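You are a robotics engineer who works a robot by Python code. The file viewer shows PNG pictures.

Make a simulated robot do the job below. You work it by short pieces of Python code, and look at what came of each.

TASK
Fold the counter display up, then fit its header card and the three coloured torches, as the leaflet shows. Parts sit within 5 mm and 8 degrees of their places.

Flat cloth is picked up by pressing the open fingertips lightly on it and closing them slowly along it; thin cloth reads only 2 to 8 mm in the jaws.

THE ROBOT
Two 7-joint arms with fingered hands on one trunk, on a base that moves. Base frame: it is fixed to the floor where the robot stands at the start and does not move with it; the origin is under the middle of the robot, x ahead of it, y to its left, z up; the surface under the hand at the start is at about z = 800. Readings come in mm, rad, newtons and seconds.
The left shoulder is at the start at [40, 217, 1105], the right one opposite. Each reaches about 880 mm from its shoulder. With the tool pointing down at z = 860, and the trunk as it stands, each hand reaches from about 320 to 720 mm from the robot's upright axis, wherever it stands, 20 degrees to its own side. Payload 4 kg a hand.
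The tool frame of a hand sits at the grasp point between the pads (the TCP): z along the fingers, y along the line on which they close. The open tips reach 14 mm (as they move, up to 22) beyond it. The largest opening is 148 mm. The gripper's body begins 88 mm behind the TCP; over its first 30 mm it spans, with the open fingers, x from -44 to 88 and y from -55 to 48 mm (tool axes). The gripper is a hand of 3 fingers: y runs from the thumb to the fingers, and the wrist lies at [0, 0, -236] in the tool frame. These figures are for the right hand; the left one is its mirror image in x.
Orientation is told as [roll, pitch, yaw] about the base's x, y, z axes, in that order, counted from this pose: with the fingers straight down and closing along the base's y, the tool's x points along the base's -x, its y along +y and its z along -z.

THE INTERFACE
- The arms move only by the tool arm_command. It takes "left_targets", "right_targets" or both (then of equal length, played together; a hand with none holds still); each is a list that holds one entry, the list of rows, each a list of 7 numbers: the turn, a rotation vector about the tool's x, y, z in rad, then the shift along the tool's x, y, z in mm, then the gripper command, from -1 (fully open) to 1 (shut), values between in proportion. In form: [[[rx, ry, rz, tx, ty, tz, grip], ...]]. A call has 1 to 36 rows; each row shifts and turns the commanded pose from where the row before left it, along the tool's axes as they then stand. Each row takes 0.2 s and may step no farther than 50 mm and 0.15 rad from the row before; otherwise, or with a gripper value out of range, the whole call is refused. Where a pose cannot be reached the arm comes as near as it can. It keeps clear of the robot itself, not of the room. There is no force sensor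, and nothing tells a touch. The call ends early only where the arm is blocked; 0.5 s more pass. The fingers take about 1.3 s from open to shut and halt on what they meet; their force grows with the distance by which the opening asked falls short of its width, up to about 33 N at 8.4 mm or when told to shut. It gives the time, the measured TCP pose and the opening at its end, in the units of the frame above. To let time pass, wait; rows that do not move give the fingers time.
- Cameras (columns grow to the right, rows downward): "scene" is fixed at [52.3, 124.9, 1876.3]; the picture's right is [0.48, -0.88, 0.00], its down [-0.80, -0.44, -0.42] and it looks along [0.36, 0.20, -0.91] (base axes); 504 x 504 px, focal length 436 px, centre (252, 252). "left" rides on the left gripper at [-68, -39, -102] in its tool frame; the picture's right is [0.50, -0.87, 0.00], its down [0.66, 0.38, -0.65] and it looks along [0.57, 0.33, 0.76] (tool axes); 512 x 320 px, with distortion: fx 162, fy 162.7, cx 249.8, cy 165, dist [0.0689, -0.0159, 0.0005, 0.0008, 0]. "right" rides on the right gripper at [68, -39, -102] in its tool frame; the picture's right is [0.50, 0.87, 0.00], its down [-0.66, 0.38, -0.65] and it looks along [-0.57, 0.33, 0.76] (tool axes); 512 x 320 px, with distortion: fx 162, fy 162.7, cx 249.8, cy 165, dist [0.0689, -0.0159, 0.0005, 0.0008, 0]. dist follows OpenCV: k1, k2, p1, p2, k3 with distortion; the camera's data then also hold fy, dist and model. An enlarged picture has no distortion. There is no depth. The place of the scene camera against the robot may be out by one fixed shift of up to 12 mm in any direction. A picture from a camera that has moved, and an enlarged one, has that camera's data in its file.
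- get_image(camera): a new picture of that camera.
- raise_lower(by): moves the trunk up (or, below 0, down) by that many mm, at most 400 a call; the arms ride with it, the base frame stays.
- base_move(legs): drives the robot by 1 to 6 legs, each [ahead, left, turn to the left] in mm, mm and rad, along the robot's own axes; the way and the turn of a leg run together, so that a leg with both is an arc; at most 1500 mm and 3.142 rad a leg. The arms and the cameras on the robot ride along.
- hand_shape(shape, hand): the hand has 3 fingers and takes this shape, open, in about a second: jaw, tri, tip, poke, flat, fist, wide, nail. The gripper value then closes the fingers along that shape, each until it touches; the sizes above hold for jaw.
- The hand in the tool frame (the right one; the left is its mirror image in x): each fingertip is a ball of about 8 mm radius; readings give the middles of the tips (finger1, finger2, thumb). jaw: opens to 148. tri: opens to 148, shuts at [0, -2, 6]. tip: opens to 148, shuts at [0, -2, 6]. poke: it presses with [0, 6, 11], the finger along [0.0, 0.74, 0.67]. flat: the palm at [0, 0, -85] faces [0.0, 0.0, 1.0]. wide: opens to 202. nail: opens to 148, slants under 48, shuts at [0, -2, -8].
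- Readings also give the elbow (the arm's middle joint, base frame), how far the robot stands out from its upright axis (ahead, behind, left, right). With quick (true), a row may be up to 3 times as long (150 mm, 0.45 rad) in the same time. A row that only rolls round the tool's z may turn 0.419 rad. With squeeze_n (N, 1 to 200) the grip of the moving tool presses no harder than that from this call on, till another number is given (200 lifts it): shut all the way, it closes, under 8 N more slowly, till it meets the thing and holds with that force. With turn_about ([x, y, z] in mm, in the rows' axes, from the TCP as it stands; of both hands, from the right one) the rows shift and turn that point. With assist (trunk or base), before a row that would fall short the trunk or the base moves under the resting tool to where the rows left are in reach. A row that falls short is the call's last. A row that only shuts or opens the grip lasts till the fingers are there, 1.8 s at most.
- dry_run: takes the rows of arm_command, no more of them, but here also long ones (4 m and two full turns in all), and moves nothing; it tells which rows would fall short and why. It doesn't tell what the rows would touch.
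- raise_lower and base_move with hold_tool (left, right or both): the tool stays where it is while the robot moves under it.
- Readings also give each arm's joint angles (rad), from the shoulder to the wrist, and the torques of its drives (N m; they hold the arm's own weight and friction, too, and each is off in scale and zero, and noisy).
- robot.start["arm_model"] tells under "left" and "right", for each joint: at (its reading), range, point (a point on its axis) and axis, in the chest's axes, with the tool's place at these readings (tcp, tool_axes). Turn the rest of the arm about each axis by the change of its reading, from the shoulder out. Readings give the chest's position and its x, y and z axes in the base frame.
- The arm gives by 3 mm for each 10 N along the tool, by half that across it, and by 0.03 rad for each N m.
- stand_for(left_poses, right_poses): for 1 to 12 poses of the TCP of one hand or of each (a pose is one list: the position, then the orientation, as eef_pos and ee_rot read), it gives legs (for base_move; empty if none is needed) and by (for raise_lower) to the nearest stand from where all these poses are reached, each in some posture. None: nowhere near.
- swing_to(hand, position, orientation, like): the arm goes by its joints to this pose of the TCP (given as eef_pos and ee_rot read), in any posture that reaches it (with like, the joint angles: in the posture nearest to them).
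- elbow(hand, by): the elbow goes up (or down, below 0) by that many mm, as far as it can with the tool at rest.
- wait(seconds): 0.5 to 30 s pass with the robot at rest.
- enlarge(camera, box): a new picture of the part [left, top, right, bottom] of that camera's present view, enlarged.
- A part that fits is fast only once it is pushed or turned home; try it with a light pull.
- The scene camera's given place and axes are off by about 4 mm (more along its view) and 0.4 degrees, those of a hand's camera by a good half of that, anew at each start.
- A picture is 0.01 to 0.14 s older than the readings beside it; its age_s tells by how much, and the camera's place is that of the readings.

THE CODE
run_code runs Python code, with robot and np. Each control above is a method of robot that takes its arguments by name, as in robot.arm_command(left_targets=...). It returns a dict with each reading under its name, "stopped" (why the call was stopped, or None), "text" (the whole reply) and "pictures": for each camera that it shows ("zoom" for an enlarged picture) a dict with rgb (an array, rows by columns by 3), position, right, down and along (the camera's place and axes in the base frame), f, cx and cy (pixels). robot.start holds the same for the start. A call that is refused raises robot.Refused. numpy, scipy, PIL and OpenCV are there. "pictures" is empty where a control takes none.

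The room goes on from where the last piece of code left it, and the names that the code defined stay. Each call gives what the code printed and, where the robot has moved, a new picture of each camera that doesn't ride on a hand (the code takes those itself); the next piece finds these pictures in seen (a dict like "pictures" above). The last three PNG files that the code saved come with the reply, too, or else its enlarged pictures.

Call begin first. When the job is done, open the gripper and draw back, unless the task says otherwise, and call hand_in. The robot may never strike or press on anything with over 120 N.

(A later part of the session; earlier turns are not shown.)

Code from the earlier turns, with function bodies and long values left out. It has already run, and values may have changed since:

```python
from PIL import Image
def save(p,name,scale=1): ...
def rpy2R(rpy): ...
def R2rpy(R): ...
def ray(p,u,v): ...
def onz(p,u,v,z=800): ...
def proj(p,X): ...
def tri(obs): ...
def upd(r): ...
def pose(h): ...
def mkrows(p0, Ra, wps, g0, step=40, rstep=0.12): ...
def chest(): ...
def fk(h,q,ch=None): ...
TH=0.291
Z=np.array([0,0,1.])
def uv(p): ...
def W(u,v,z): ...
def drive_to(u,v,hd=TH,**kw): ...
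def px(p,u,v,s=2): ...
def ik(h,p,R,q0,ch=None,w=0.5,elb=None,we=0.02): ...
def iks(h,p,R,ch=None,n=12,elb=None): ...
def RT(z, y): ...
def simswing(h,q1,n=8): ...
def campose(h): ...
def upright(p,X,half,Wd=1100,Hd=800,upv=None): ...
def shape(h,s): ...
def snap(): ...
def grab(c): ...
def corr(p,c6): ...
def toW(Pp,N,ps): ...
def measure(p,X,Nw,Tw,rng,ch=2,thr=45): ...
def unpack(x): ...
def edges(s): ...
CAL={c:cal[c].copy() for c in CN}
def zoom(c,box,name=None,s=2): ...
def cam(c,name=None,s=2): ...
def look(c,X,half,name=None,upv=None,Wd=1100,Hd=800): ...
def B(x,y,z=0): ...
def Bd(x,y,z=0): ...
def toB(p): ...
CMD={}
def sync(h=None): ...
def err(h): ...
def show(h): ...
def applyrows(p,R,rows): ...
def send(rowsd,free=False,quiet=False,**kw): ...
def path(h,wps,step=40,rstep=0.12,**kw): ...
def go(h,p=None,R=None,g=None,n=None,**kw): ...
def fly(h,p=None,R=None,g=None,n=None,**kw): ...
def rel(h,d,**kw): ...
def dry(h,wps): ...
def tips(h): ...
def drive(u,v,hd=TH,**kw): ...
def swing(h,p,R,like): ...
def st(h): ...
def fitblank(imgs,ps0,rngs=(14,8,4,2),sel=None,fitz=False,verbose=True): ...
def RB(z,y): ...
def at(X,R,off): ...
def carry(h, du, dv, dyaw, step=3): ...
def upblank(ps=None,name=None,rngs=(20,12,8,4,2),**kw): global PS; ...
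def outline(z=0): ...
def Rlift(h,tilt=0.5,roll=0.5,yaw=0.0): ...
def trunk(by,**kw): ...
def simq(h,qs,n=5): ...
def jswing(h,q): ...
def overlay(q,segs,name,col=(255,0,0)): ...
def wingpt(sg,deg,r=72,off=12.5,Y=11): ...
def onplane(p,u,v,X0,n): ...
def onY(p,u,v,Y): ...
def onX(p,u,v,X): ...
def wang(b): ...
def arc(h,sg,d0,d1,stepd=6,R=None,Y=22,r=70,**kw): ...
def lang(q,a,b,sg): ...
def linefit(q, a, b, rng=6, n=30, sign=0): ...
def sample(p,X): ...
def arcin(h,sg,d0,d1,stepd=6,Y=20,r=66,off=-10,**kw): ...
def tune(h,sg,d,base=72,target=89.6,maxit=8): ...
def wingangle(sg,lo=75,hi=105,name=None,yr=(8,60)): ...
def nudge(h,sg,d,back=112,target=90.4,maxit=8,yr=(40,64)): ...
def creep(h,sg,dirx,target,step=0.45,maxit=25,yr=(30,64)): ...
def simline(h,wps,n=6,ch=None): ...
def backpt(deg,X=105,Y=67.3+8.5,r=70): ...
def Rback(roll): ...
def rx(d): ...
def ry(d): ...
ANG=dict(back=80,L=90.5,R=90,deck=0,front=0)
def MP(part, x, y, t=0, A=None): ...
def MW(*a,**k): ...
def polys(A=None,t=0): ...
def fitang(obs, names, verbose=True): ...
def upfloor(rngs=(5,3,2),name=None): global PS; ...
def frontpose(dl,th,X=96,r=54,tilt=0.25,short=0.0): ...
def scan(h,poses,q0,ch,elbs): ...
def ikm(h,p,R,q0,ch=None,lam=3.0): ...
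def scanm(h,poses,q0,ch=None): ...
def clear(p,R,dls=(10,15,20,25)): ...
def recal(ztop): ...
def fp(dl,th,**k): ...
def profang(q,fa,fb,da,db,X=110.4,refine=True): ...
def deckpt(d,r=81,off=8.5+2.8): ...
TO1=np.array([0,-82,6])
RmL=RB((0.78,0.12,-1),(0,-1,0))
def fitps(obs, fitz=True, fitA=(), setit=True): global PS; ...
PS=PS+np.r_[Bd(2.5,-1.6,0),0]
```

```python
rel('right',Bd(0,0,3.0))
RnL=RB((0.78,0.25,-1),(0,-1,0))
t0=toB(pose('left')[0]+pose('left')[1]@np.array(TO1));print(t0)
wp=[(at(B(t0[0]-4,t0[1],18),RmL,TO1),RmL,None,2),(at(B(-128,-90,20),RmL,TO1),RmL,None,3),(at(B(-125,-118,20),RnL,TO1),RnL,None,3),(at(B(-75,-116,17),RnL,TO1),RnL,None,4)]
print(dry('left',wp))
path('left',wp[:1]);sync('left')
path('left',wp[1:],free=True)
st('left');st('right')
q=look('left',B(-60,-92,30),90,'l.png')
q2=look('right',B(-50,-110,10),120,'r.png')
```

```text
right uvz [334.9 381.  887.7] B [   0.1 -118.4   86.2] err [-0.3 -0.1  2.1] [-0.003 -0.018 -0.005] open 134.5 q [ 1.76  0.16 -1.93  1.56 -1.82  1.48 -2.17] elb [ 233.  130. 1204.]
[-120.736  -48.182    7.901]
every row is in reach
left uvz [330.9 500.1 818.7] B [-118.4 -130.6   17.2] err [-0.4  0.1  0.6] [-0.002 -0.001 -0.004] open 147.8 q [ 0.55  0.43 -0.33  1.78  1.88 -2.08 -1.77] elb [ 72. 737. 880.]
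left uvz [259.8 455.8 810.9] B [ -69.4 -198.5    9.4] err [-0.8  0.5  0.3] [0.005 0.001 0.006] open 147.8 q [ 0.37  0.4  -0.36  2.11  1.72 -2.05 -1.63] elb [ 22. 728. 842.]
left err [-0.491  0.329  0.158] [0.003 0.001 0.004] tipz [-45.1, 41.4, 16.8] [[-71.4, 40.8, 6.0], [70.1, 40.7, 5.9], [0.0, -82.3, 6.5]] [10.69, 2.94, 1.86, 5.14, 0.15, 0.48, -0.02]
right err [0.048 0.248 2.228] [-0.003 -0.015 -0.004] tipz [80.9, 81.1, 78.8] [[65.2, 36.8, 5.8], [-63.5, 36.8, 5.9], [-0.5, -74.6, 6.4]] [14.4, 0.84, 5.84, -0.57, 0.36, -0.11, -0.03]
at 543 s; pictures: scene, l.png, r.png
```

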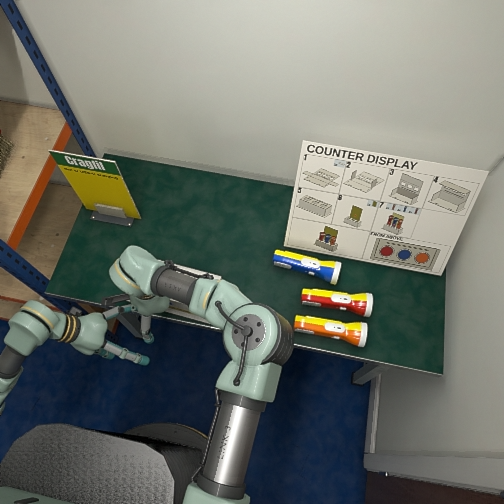

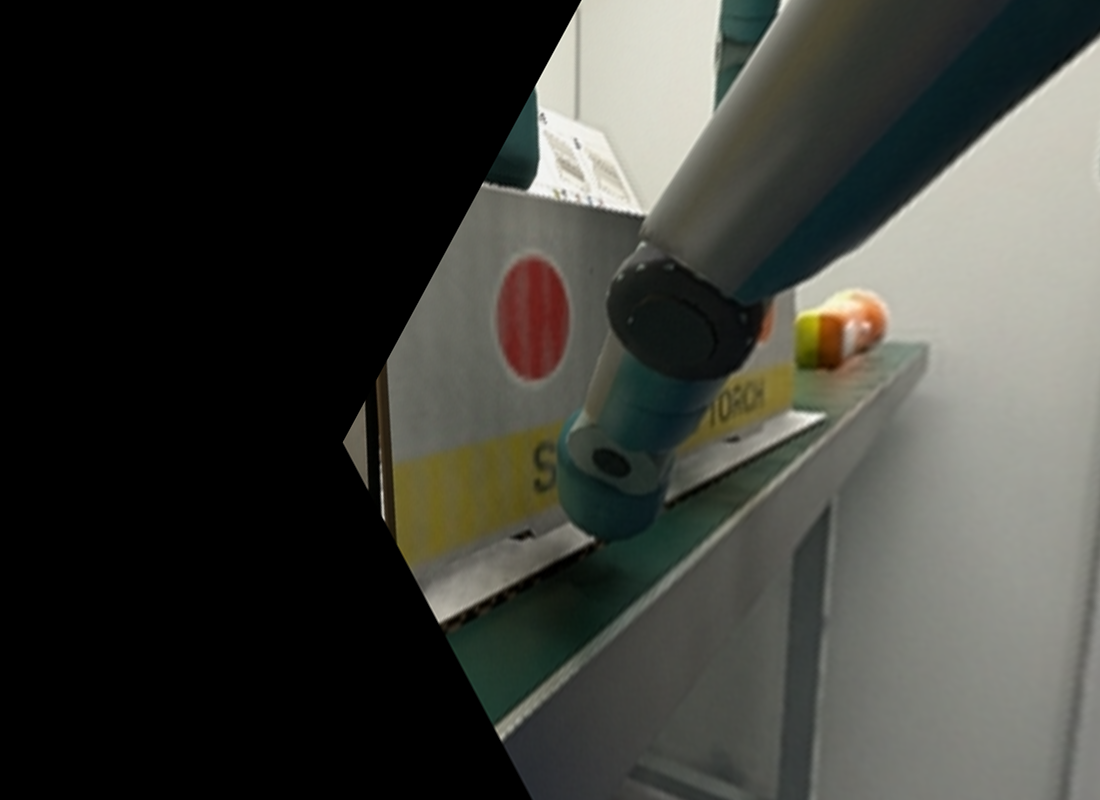

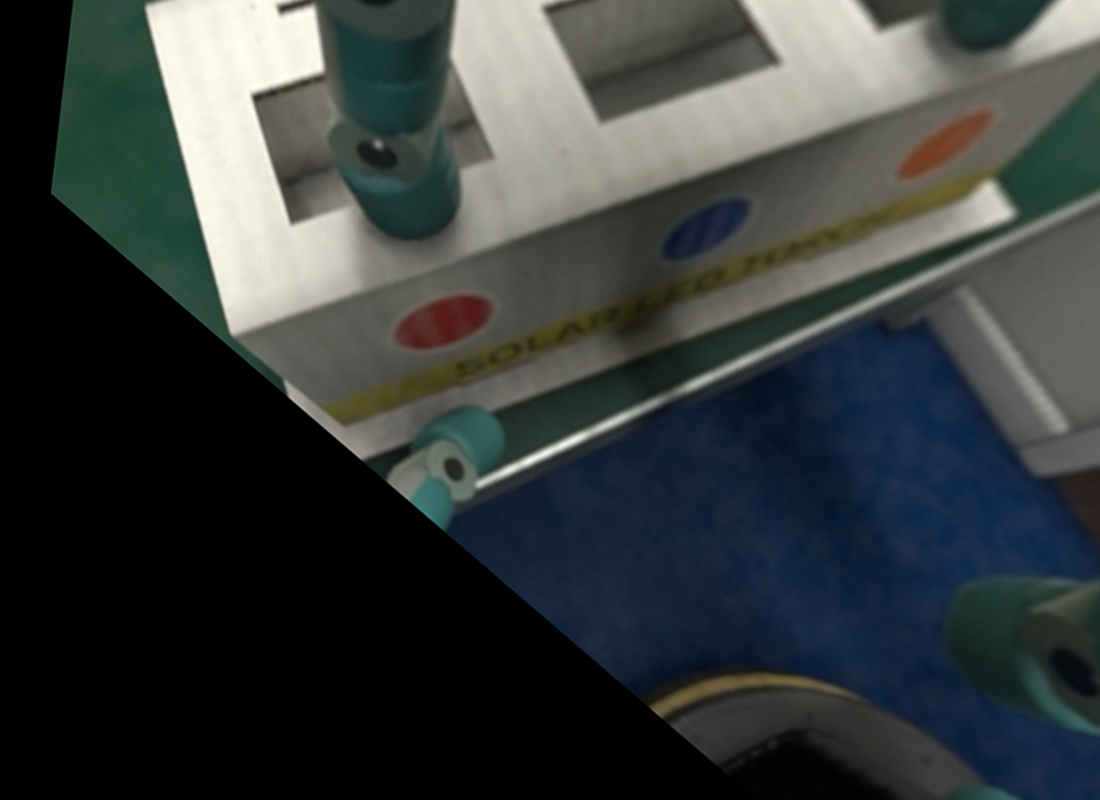

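```python
def tipB(h,off): p,R=pose(h); return np.round(toB(p+R@np.array(off,float)),1)
go('left',at(B(-60,-107,16),RnL,TO1),RnL,None,3)
ims=[]
for yy in (-104,-102.5,-101):
    go('left',at(B(-60,yy,16),RnL,TO1),RnL,None,2,quiet=True)
    print(tipB('left',TO1),tipB('right',[0,37,6]))
    q=look('left',B(-80,-92,4),18,Wd=1100,Hd=500); ims.append(q['rgb'])
Image.fromarray(np.vstack(ims)).save('l.png')
st('left');st('right')
```

```text
left uvz [269.7 439.1 808.5] B [ -53.3 -187.4    7. ] err [ 1.1 -0.6 -1.1] [0.005 0.001 0.006] open 147.8 q [ 0.39  0.36 -0.39  2.07  1.68 -2.04 -1.64] elb [ 34. 712. 844.]
[ -59.4 -103.6   12.9] [ -0.3 -81.2  80.8]
[ -60.2 -102.8   14.5] [ -0.5 -81.1  80.6]
[ -59.6 -101.4   15.9] [ -0.3 -81.   80.8]
left err [-0.396 -0.7   -0.137] [-0.003 -0.     0.003] tipz [-46.9, 40.5, 15.6] [[-71.4, 40.8, 6.0], [70.1, 40.7, 5.9], [0.0, -81.1, 6.2]] [10.97, 3.02, 1.73, 4.67, 0.15, 0.49, 0.0]
right err [0.105 0.44  2.228] [ 0.002 -0.014 -0.005] tipz [81.1, 80.7, 79.5] [[63.9, 36.5, 5.9], [-63.5, 36.8, 5.9], [0.8, -73.8, 5.8]] [14.93, 0.21, 5.45, -0.77, 0.39, 0.15, -0.09]
at 546 s; pictures: scene, l.png
```

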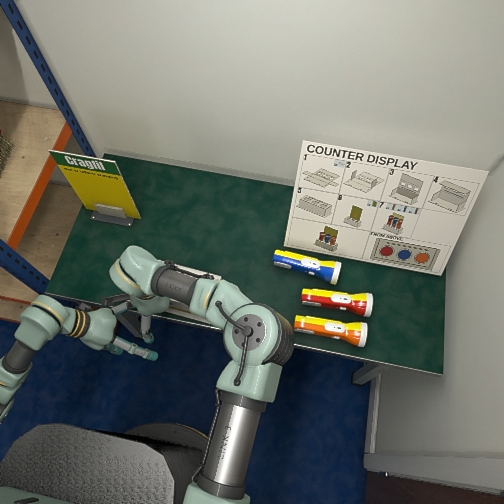

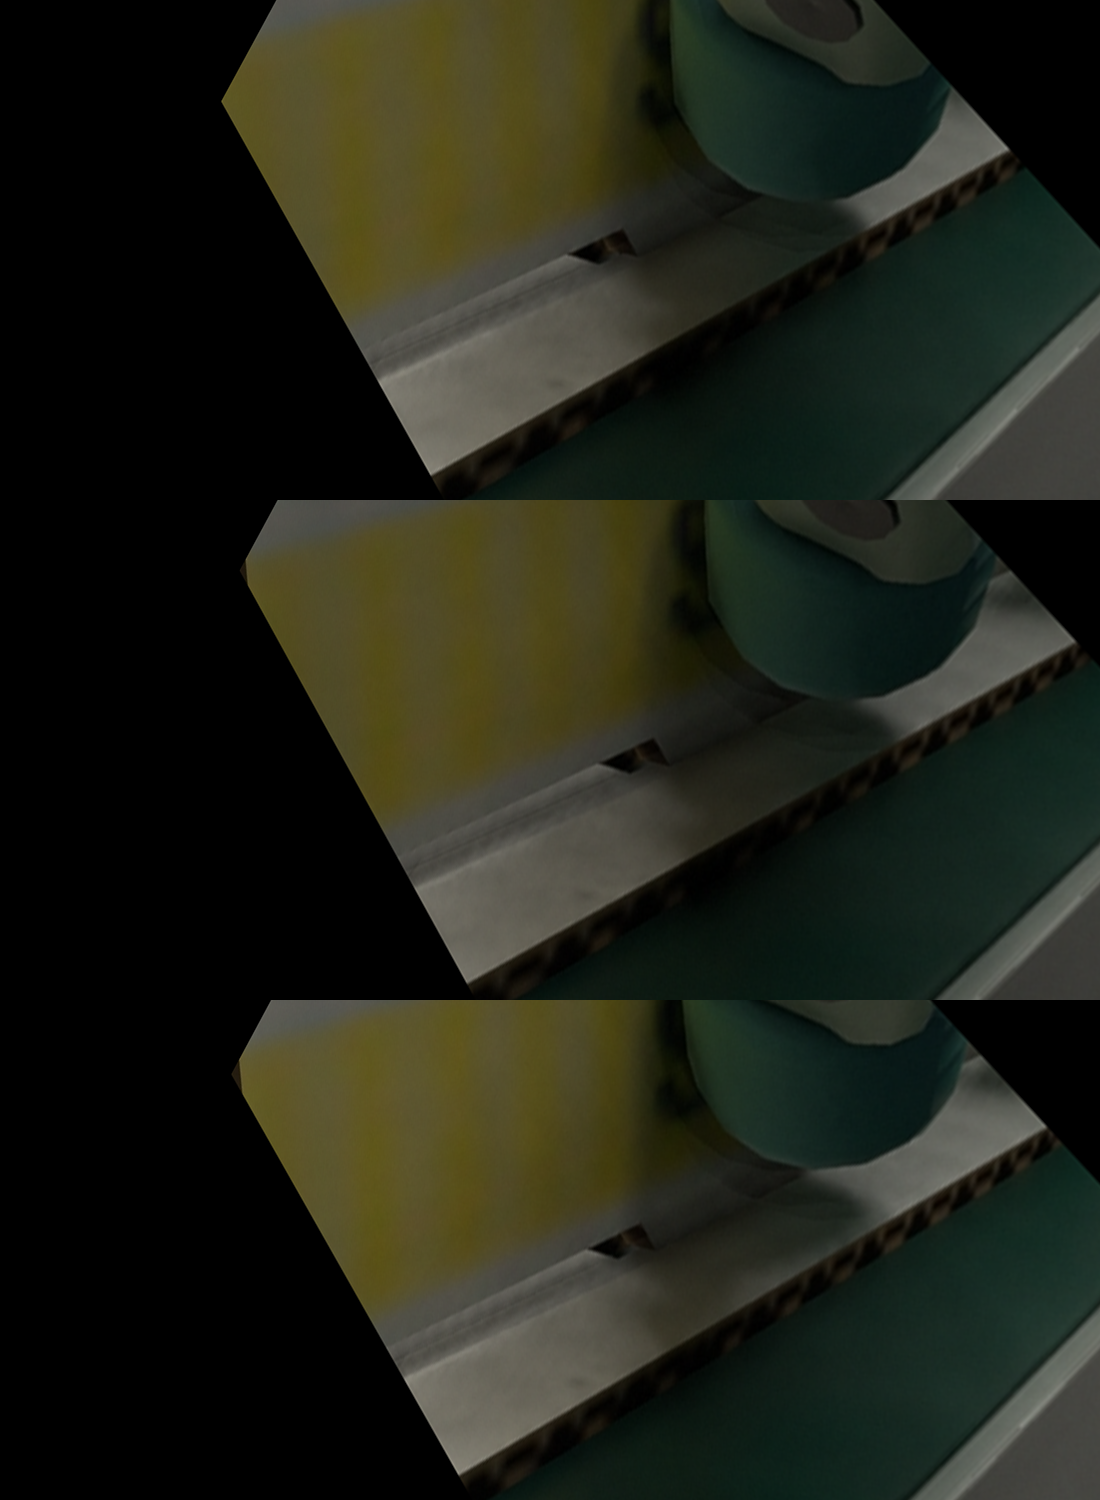

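```python
ims=[]
for yy in (-100,-99,-98):
    go('left',at(B(-60,yy,16),RnL,TO1),RnL,None,2,quiet=True)
    print(tipB('left',TO1),tipB('right',[0,37,6]))
    q=look('left',B(-80,-92,4),18,Wd=1100,Hd=500); ims.append(q['rgb'])
    if tipB('right',[0,37,6])[2]<79.6: break
Image.fromarray(np.vstack(ims)).save('l.png')
st('left');st('right')
```

```text
[ -59.2 -100.4   15.7] [ -0.5 -81.2  80.7]
[-59.1 -97.5  14.8] [ -0.7 -79.2  80.2]
[-59.1 -97.3  15.7] [ -0.7 -79.4  79.8]
left err [ 0.644 -0.971 -0.237] [-0.004  0.001 -0.   ] tipz [-47.0, 40.5, 15.7] [[-71.4, 40.8, 6.0], [70.1, 40.7, 5.9], [-0.3, -81.5, 5.6]] [12.5, 3.32, 2.01, 4.84, -0.06, 0.37, -0.02]
right err [1.772 0.776 1.328] [-0.002 -0.011 -0.004] tipz [79.6, 80.5, 78.8] [[65.5, 36.5, 6.1], [-64.0, 37.5, 5.4], [0.8, -73.8, 5.8]] [16.1, 0.55, 5.94, -1.11, 0.37, 0.2, -0.06]
at 549 s; pictures: scene, l.png
```

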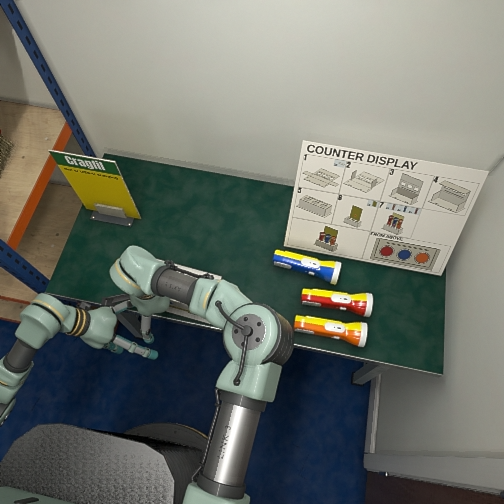

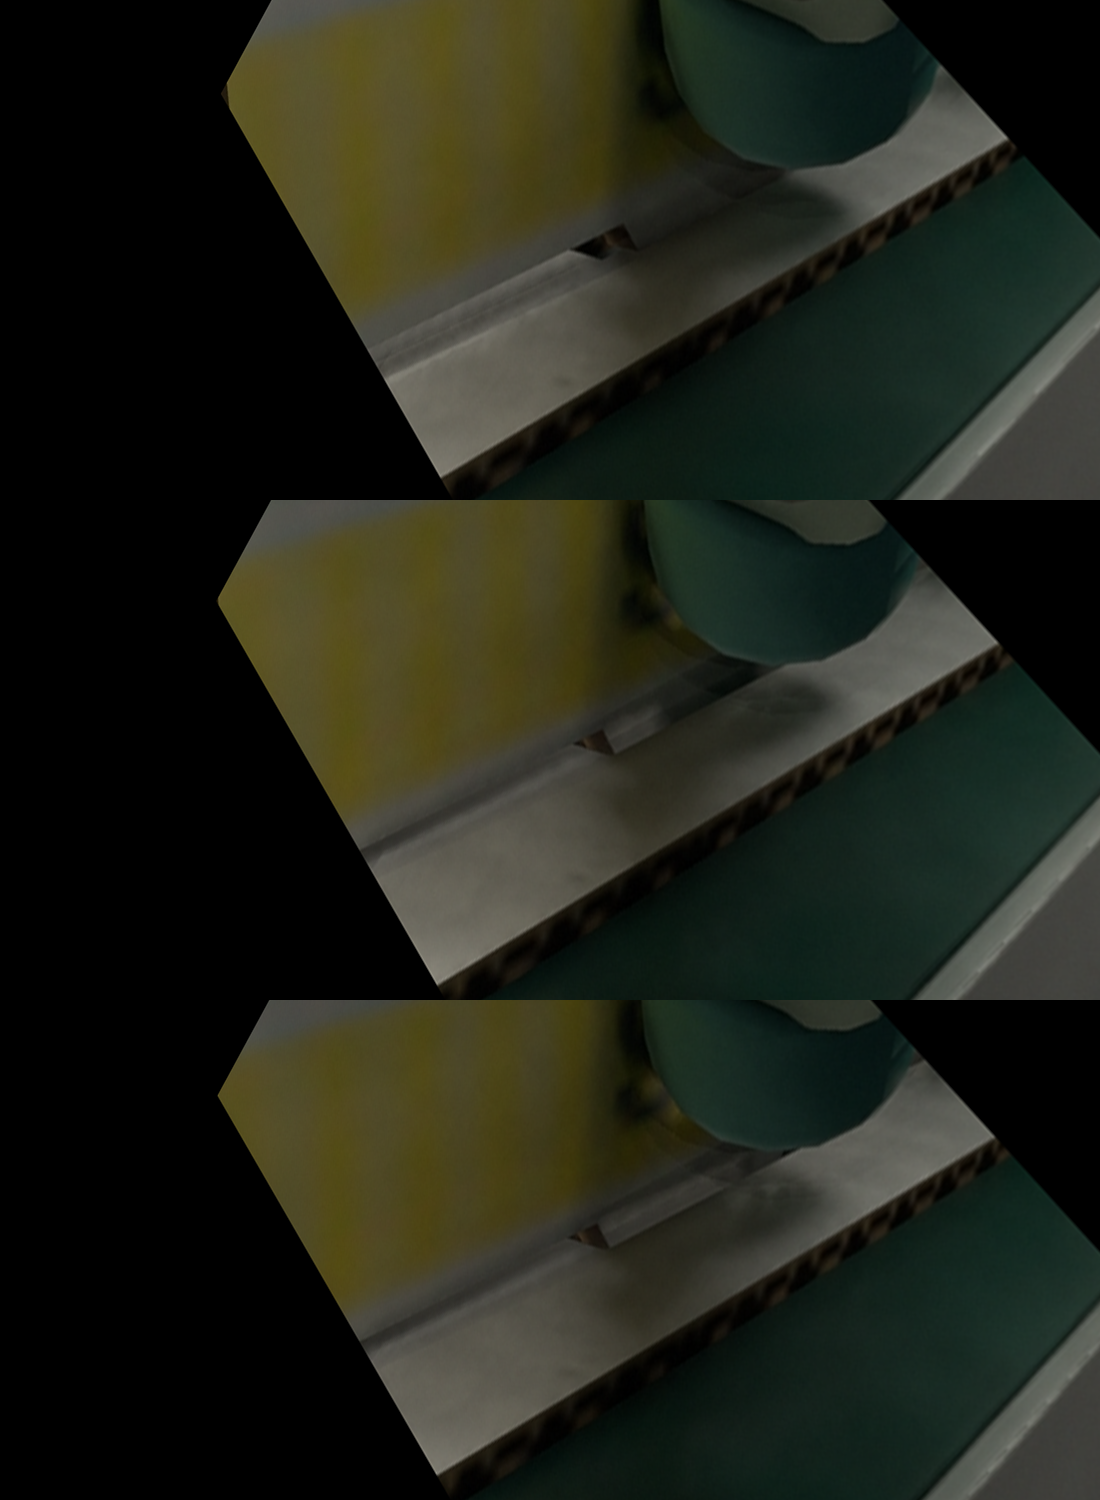

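```python
rel('right',Bd(0,1,-3.5))
go('left',at(B(-60,-106,17),RnL,TO1),RnL,None,2,quiet=True)
ims=[]
print(tipB('right',[0,37,6]))
q=look('left',B(-80,-92,4),18,Wd=1100,Hd=500); ims.append(q['rgb'])
rel('right',Bd(0,0,-3.5))
upd(robot.wait(seconds=2))
print(tipB('right',[0,37,6]))
q=look('left',B(-80,-92,4),18,Wd=1100,Hd=500); ims.append(q['rgb'])
q=look('left',B(60,-92,4),25,Wd=1100,Hd=500); ims.append(q['rgb'])
Image.fromarray(np.vstack(ims)).save('l.png')
st('right')
q2=look('right',B(0,-90,10),90,'r.png')
```

```text
right uvz [336.7 382.2 885.5] B [  -1.2 -116.7   84. ] err [0.5 1.1 3.4] [-0.001 -0.017 -0.004] open 132.2 q [ 1.75  0.16 -1.93  1.55 -1.82  1.48 -2.17] elb [ 236.  136. 1206.]
[ -0.9 -79.9  78.7]
right uvz [336.5 382.5 885.3] B [  -1.5 -116.9   83.8] err [0.3 1.5 6.7] [ 0.002 -0.021 -0.003] open 133.3 q [ 1.75  0.16 -1.93  1.55 -1.83  1.48 -2.16] elb [ 235.  134. 1206.]
[ -1.7 -79.9  79.6]
right err [0.237 1.84  7.628] [-0.004 -0.024 -0.004] tipz [79.2, 78.7, 77.1] [[64.7, 36.6, 6.3], [-65.1, 37.2, 7.0], [0.8, -73.8, 5.8]] [11.62, 1.21, 1.82, -1.73, -0.24, -0.2, -0.04]
at 554 s; pictures: scene, l.png, r.png
```

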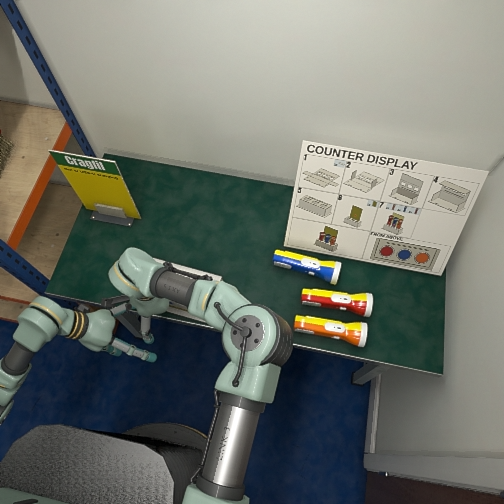

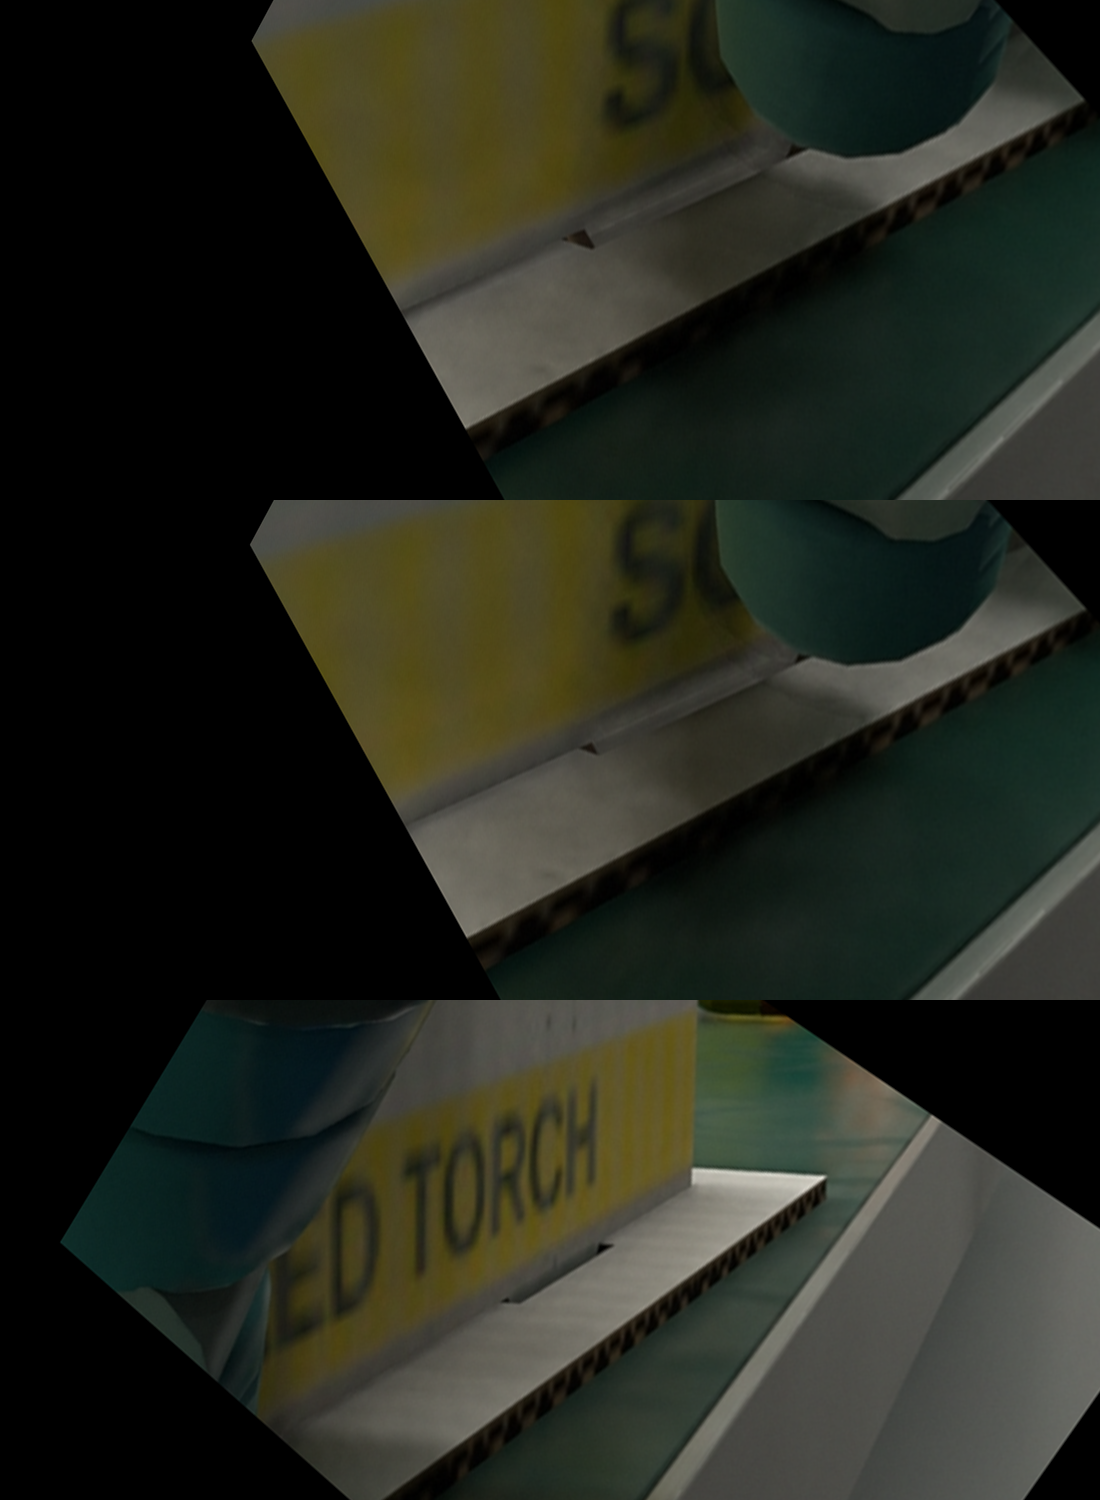

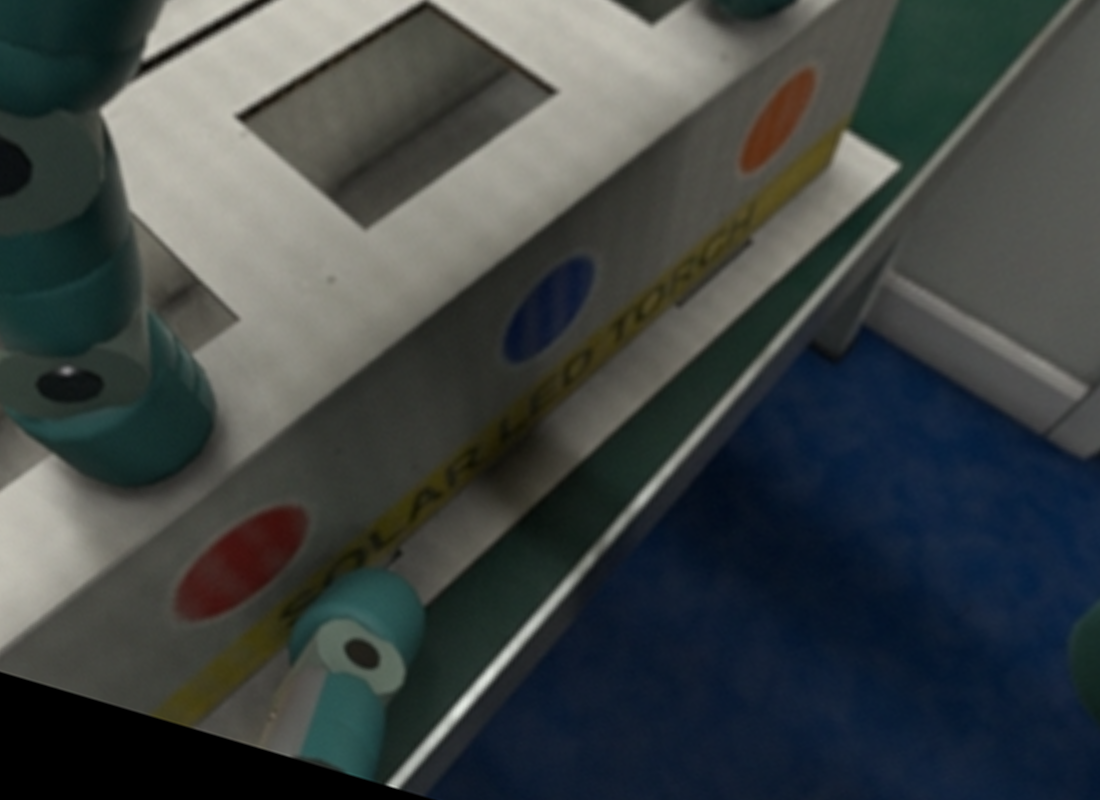

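```python
rel('right',Bd(0,0,-2.0))
upd(robot.wait(seconds=2))
st('right')
ims=[look('left',B(-80,-92,4),18,Wd=1100,Hd=400)['rgb']]
p=CMD['right'][0]
go('right',p+Z*9,None,None,4); go('right',p+Z*14,None,None,4)
upd(robot.wait(seconds=1))
print(tipB('right',[0,37,6]))
ims.append(look('left',B(-80,-92,4),18,Wd=1100,Hd=400)['rgb'])
ims.append(look('left',B(60,-92,4),25,Wd=1100,Hd=400)['rgb'])
Image.fromarray(np.vstack(ims)).save('l.png')
q2=look('right',B(0,-90,10),90,'r.png')
```

```text
right uvz [335.1 382.2 885. ] B [  -1.1 -118.3   83.5] err [-1.1  1.2  8.4] [ 0.    -0.026 -0.004] open 132.0 q [ 1.75  0.16 -1.93  1.55 -1.83  1.47 -2.16] elb [ 239.  131. 1205.]
right err [-1.353  1.064  8.828] [ 0.001 -0.027 -0.003] tipz [78.8, 79.2, 76.1] [[64.7, 36.6, 6.3], [-65.6, 37.3, 5.5], [0.8, -73.8, 5.8]] [9.38, 1.49, 1.85, -1.67, -0.48, -0.69, -0.06]
right uvz [335.8 379.5 886.8] B [   1.6 -117.4   85.3] err [-0.4 -1.5  1.2] [-0.005 -0.007 -0.006] open 132.6 q [ 1.76  0.16 -1.93  1.54 -1.81  1.49 -2.18] elb [ 236.  132. 1207.]
right uvz [336.  381.5 890.7] B [  -0.5 -117.4   89.2] err [-0.2  0.5  0.1] [ 0.001 -0.006 -0.004] open 132.9 q [ 1.76  0.16 -1.92  1.55 -1.81  1.49 -2.18] elb [ 234.  130. 1209.]
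[ -0.4 -80.3  83.3]
at 560 s; pictures: scene, l.png, r.png
```

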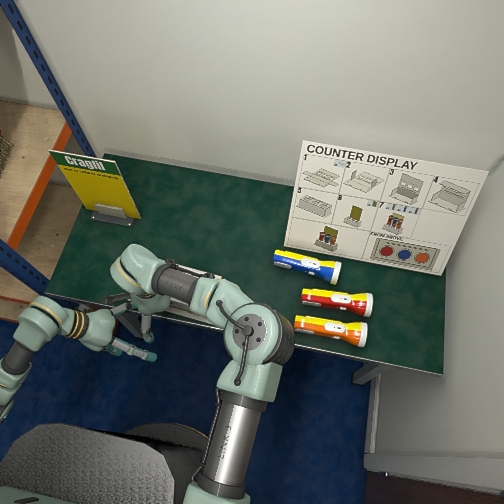

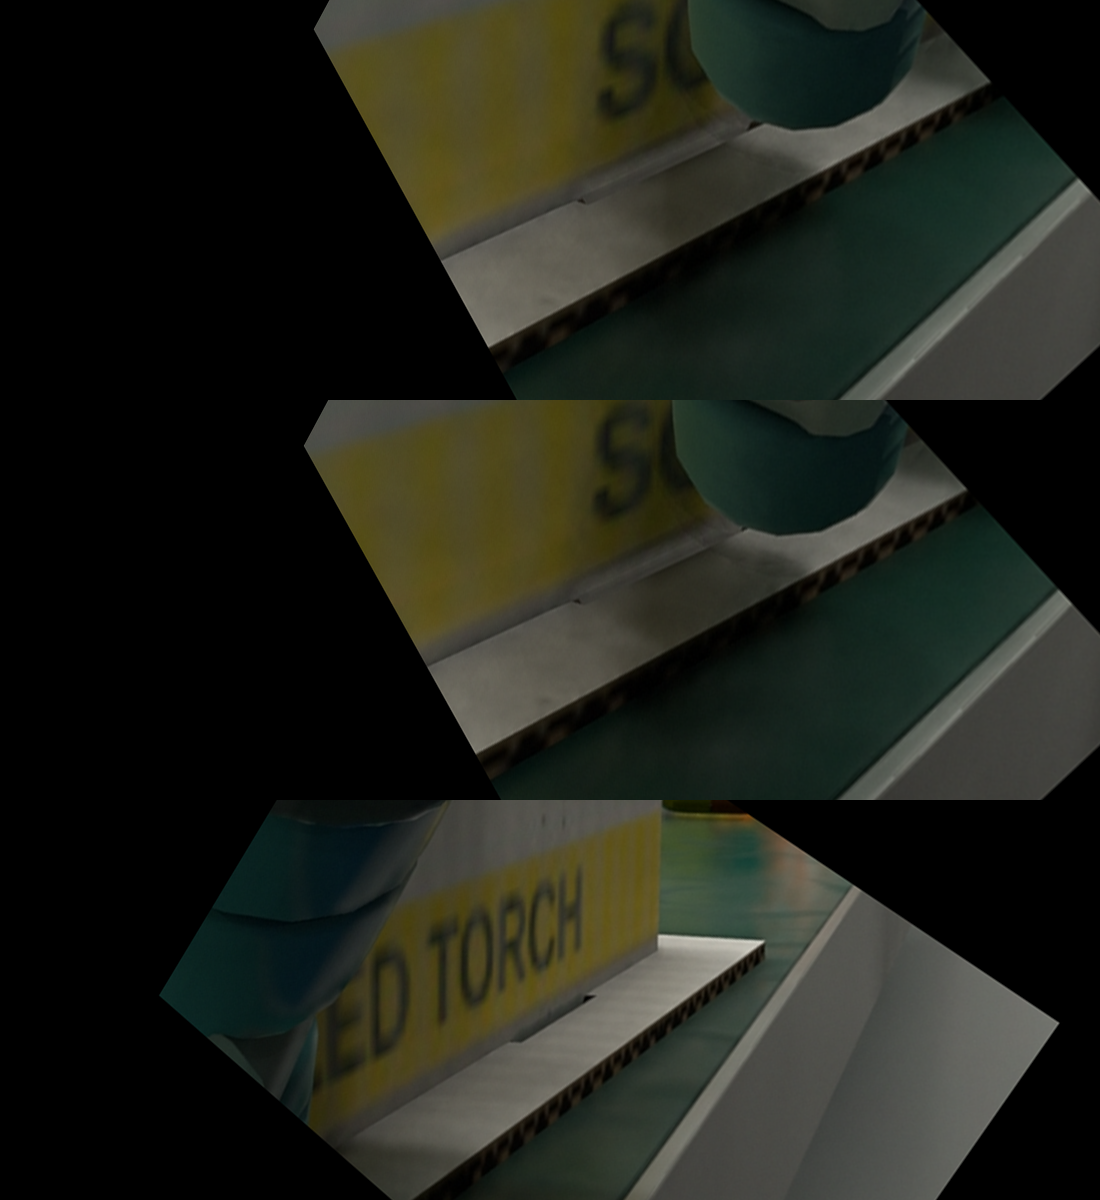

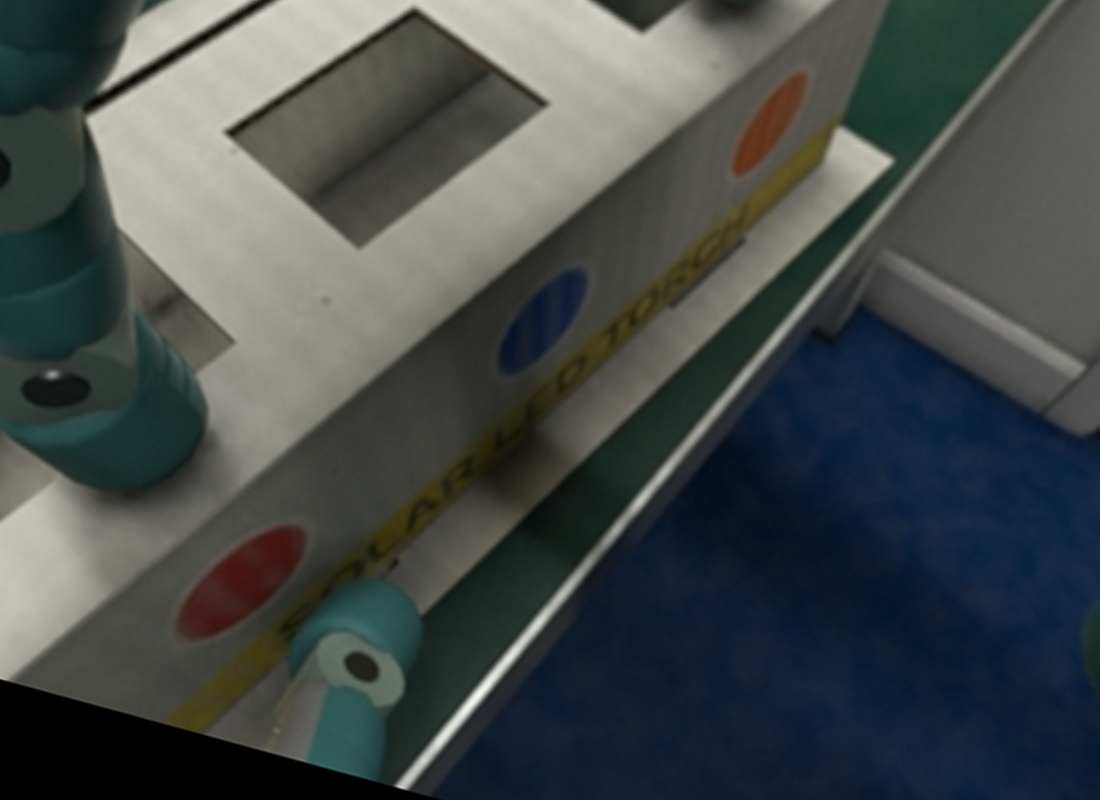

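```python
sync('right');sync('left')
fly('left',at(B(-110,-135,30),RnL,TO1),RnL,None,3)
fly('right',CMD['right'][0]+Z*60)
p0s=corr(robot.start['pictures']['scene'],CAL['scene'])
segs=polys(dict(deck=90,front=90),-2.8)
im=overlay(p0s,segs,None)
Image.fromarray(im).resize((1008,1008),Image.LANCZOS).save('s.png')
q=look('left',B(-40,-92,30),130,'l.png')
q2=look('right',B(0,-50,60),130,'r.png')
```

```text
left uvz [243.  491.  822.1] B [-103.3 -217.7   20.6] err [-1.1 -0.5 -1.5] [0.004 0.003 0.001] open 148.1 q [ 0.34  0.5  -0.3   2.18  1.82 -2.04 -1.63] elb [ 10. 760. 853.]
right uvz [337.4 381.7 949.9] B [  -0.8 -116.   148.4] err [ 1.4  0.1 -0.7] [0. 0. 0.] open 132.9 q [ 1.87  0.17 -1.89  1.54 -1.74  1.57 -2.25] elb [ 230.  126. 1247.]
at 563 s; pictures: scene, s.png, l.png, r.png
```

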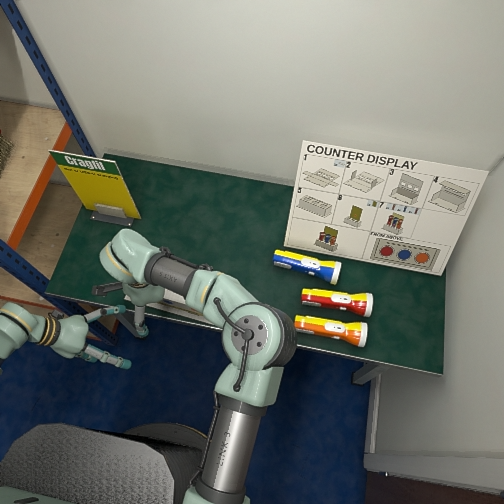

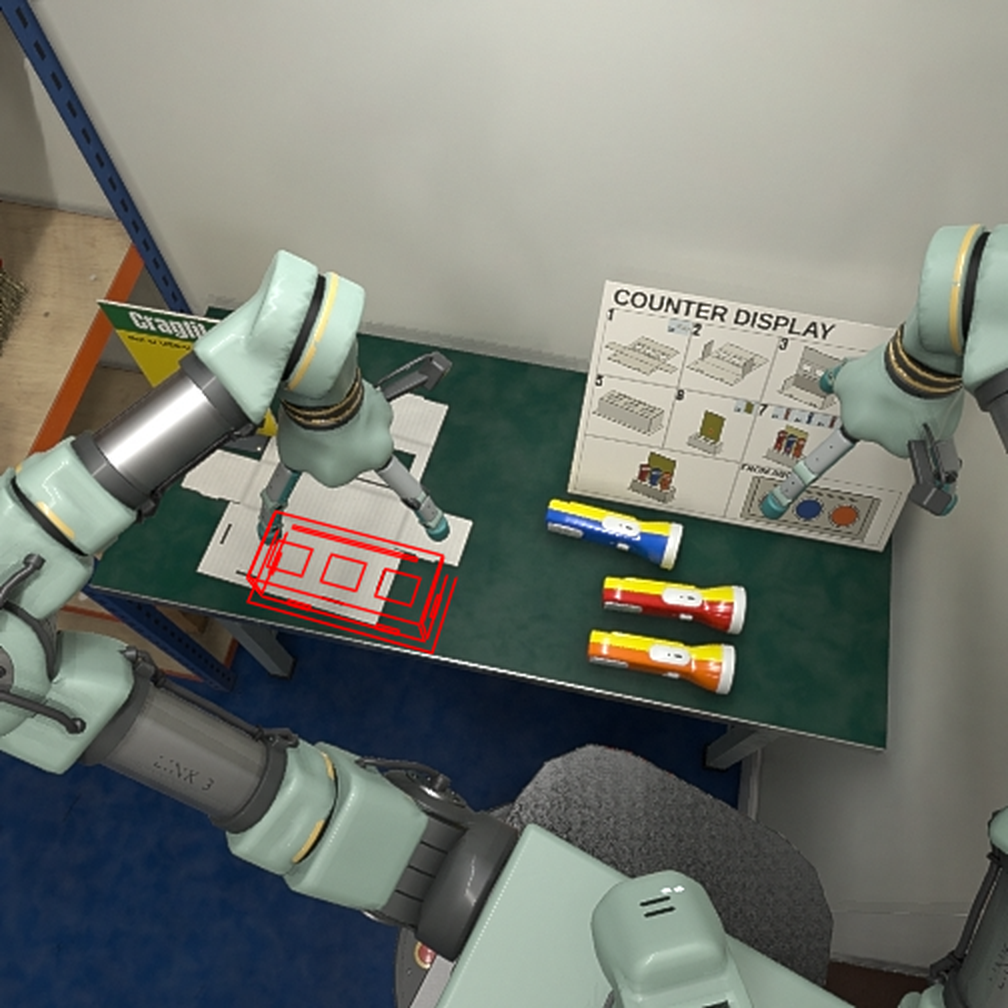

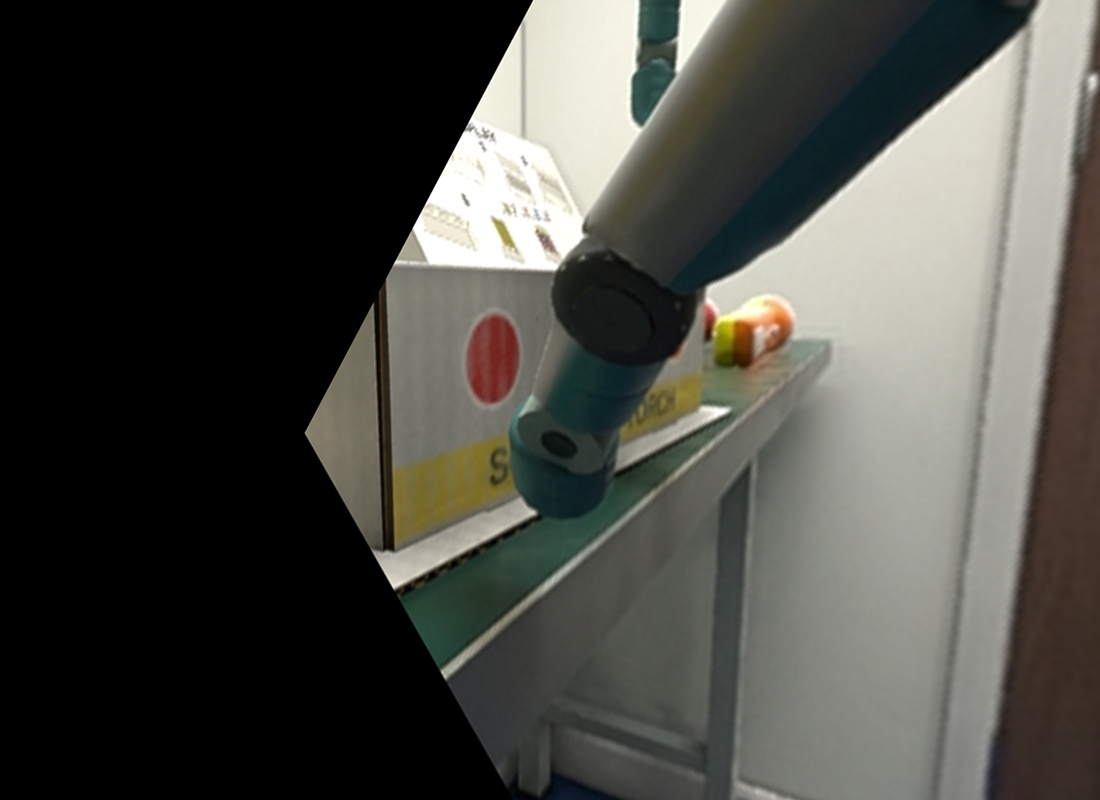

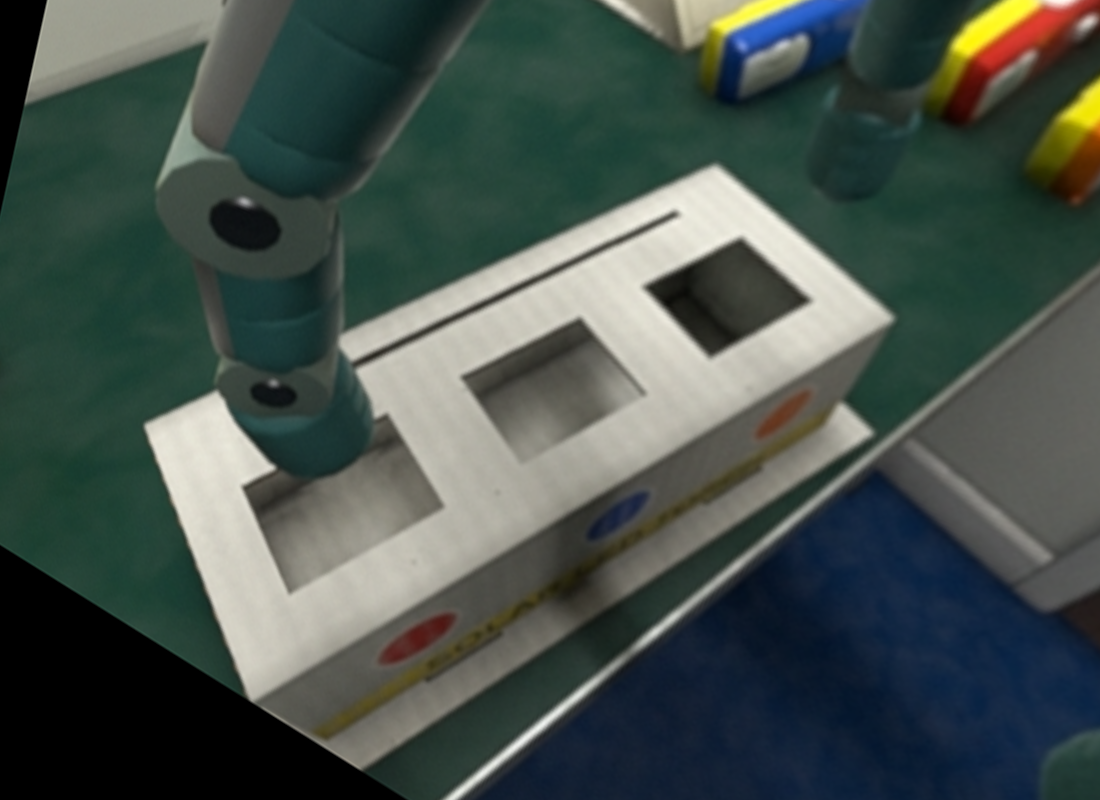

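```python
a=onz(p0s,197/2-.25,571/2-.25,801.5);b=onz(p0s,376/2-.25,624/2-.25,801.5)
print(uv(a),uv(b),np.linalg.norm(a-b))
ex_=(b-a)/np.linalg.norm(b-a);ey_=np.cross(Z,ex_);o_=(a+b)/2+ey_*105.7
print('orig',uv(o_),np.arctan2(ey_[1],ey_[0])-TH)
ANG.update(deck=89.7,front=90)
obs=[(q2,('deck',-22.6,140.3,-2.8),(525,463)),(q2,('deck',22.6,140.3,-2.8),(647,394)),(q2,('deck',-22.6,103.9,-2.8),(460,376)),(q2,('deck',22.6,103.9,-2.8),(581,317)),(q2,('deck',-92.8,140.3,-2.8),(290,593)),(q2,('deck',-92.8,103.9,-2.8),(242,486)),(q2,('deck',92.8,103.9,-2.8),(743,238)),(q2,('deck',92.8,140.3,-2.8),(811,299)),(q2,('floor',124.6,-105.7,0),(875,434))]
fitps(obs)
print(uv(PS[:3]),PS[3]-TH)
overlay(q2,polys(None,-2.8),'r.png')
```

```text
[382.578 582.716 801.5  ] [360.736 334.316 801.5  ] 249.3582380054917
orig [476.951 449.257 801.5  ] -0.0877073622624881
shift [0.6 2.7 2. ] dyaw -0.0124 {} [-3.8  1.1 -0.2  0.2  1.   0.9 -0.1 -0.   0.3 -0.3  1.2 -0.2 -0.5 -1.8
  3.1  2.  -0.7 -2.6]
[455.719 372.24  803.533] -0.08114453575933364
at 563 s; pictures: r.png
```

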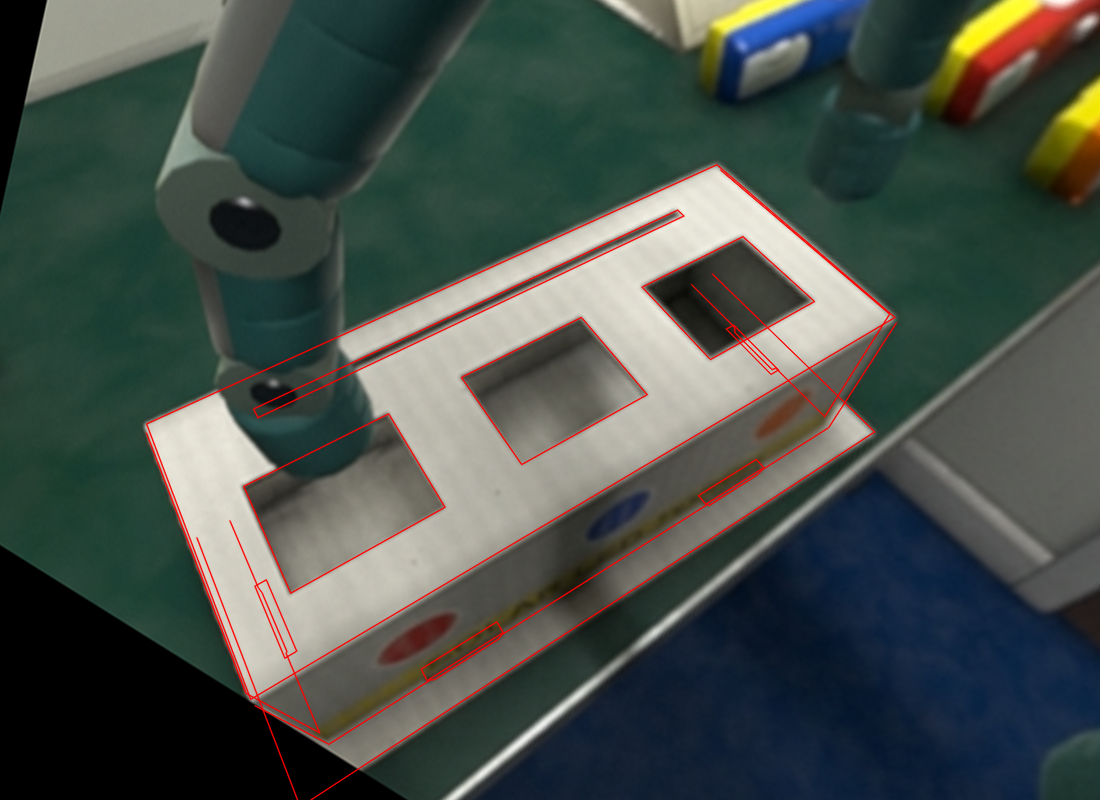

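```python
PS[2]=803.0
fly('left',W(265,600,900),RnL,None)
Rg=RB((0,0,-1),(0,1,0))
fly('right',B(0,-25.5,130),Rg,-1)
fly('right',B(0,-25.5,92),Rg,-1,3)
print(tips('right') if callable(tips) else tips)
q2=look('right',B(0,-46,68),130,'r.png')
for o in ([71,41,6],[-71,41,6],[0,-82,6]): print(tipB('right',o))
```

```text
left uvz [264.4 599.9 901. ] B [-211.4 -209.1   98. ] err [-0.6 -0.1  1. ] [ 0.004  0.003 -0.001] open 148.1 q [ 0.47  0.78 -0.16  2.09  2.19 -2.05 -1.68] elb [ 20. 848. 928.]
right uvz [432.  376.3 931. ] B [ -2.1 -23.9 128. ] err [ 1.7  2.  -2. ] [-0.002  0.004 -0.   ] open 147.3 q [ 1.78  0.04 -1.96  1.02 -1.68  1.63 -2.65] elb [ 235.  174. 1214.]
right uvz [430.3 376.1 895.1] B [ -1.7 -25.7  92.1] err [-0.   1.8  0.1] [-0.003  0.001 -0.   ] open 147.3 q [ 1.72  0.04 -1.97  1.04 -1.7   1.57 -2.6 ] elb [ 237.  175. 1192.]
[[329.695 561.269 888.047]
 [359.912 422.726 889.072]
 [224.131 466.918 888.981]]
[-72.7  15.3  85.8]
[69.3 15.3 86.3]
[  -1.7 -107.7   86.2]
at 567 s; pictures: scene, r.png
```

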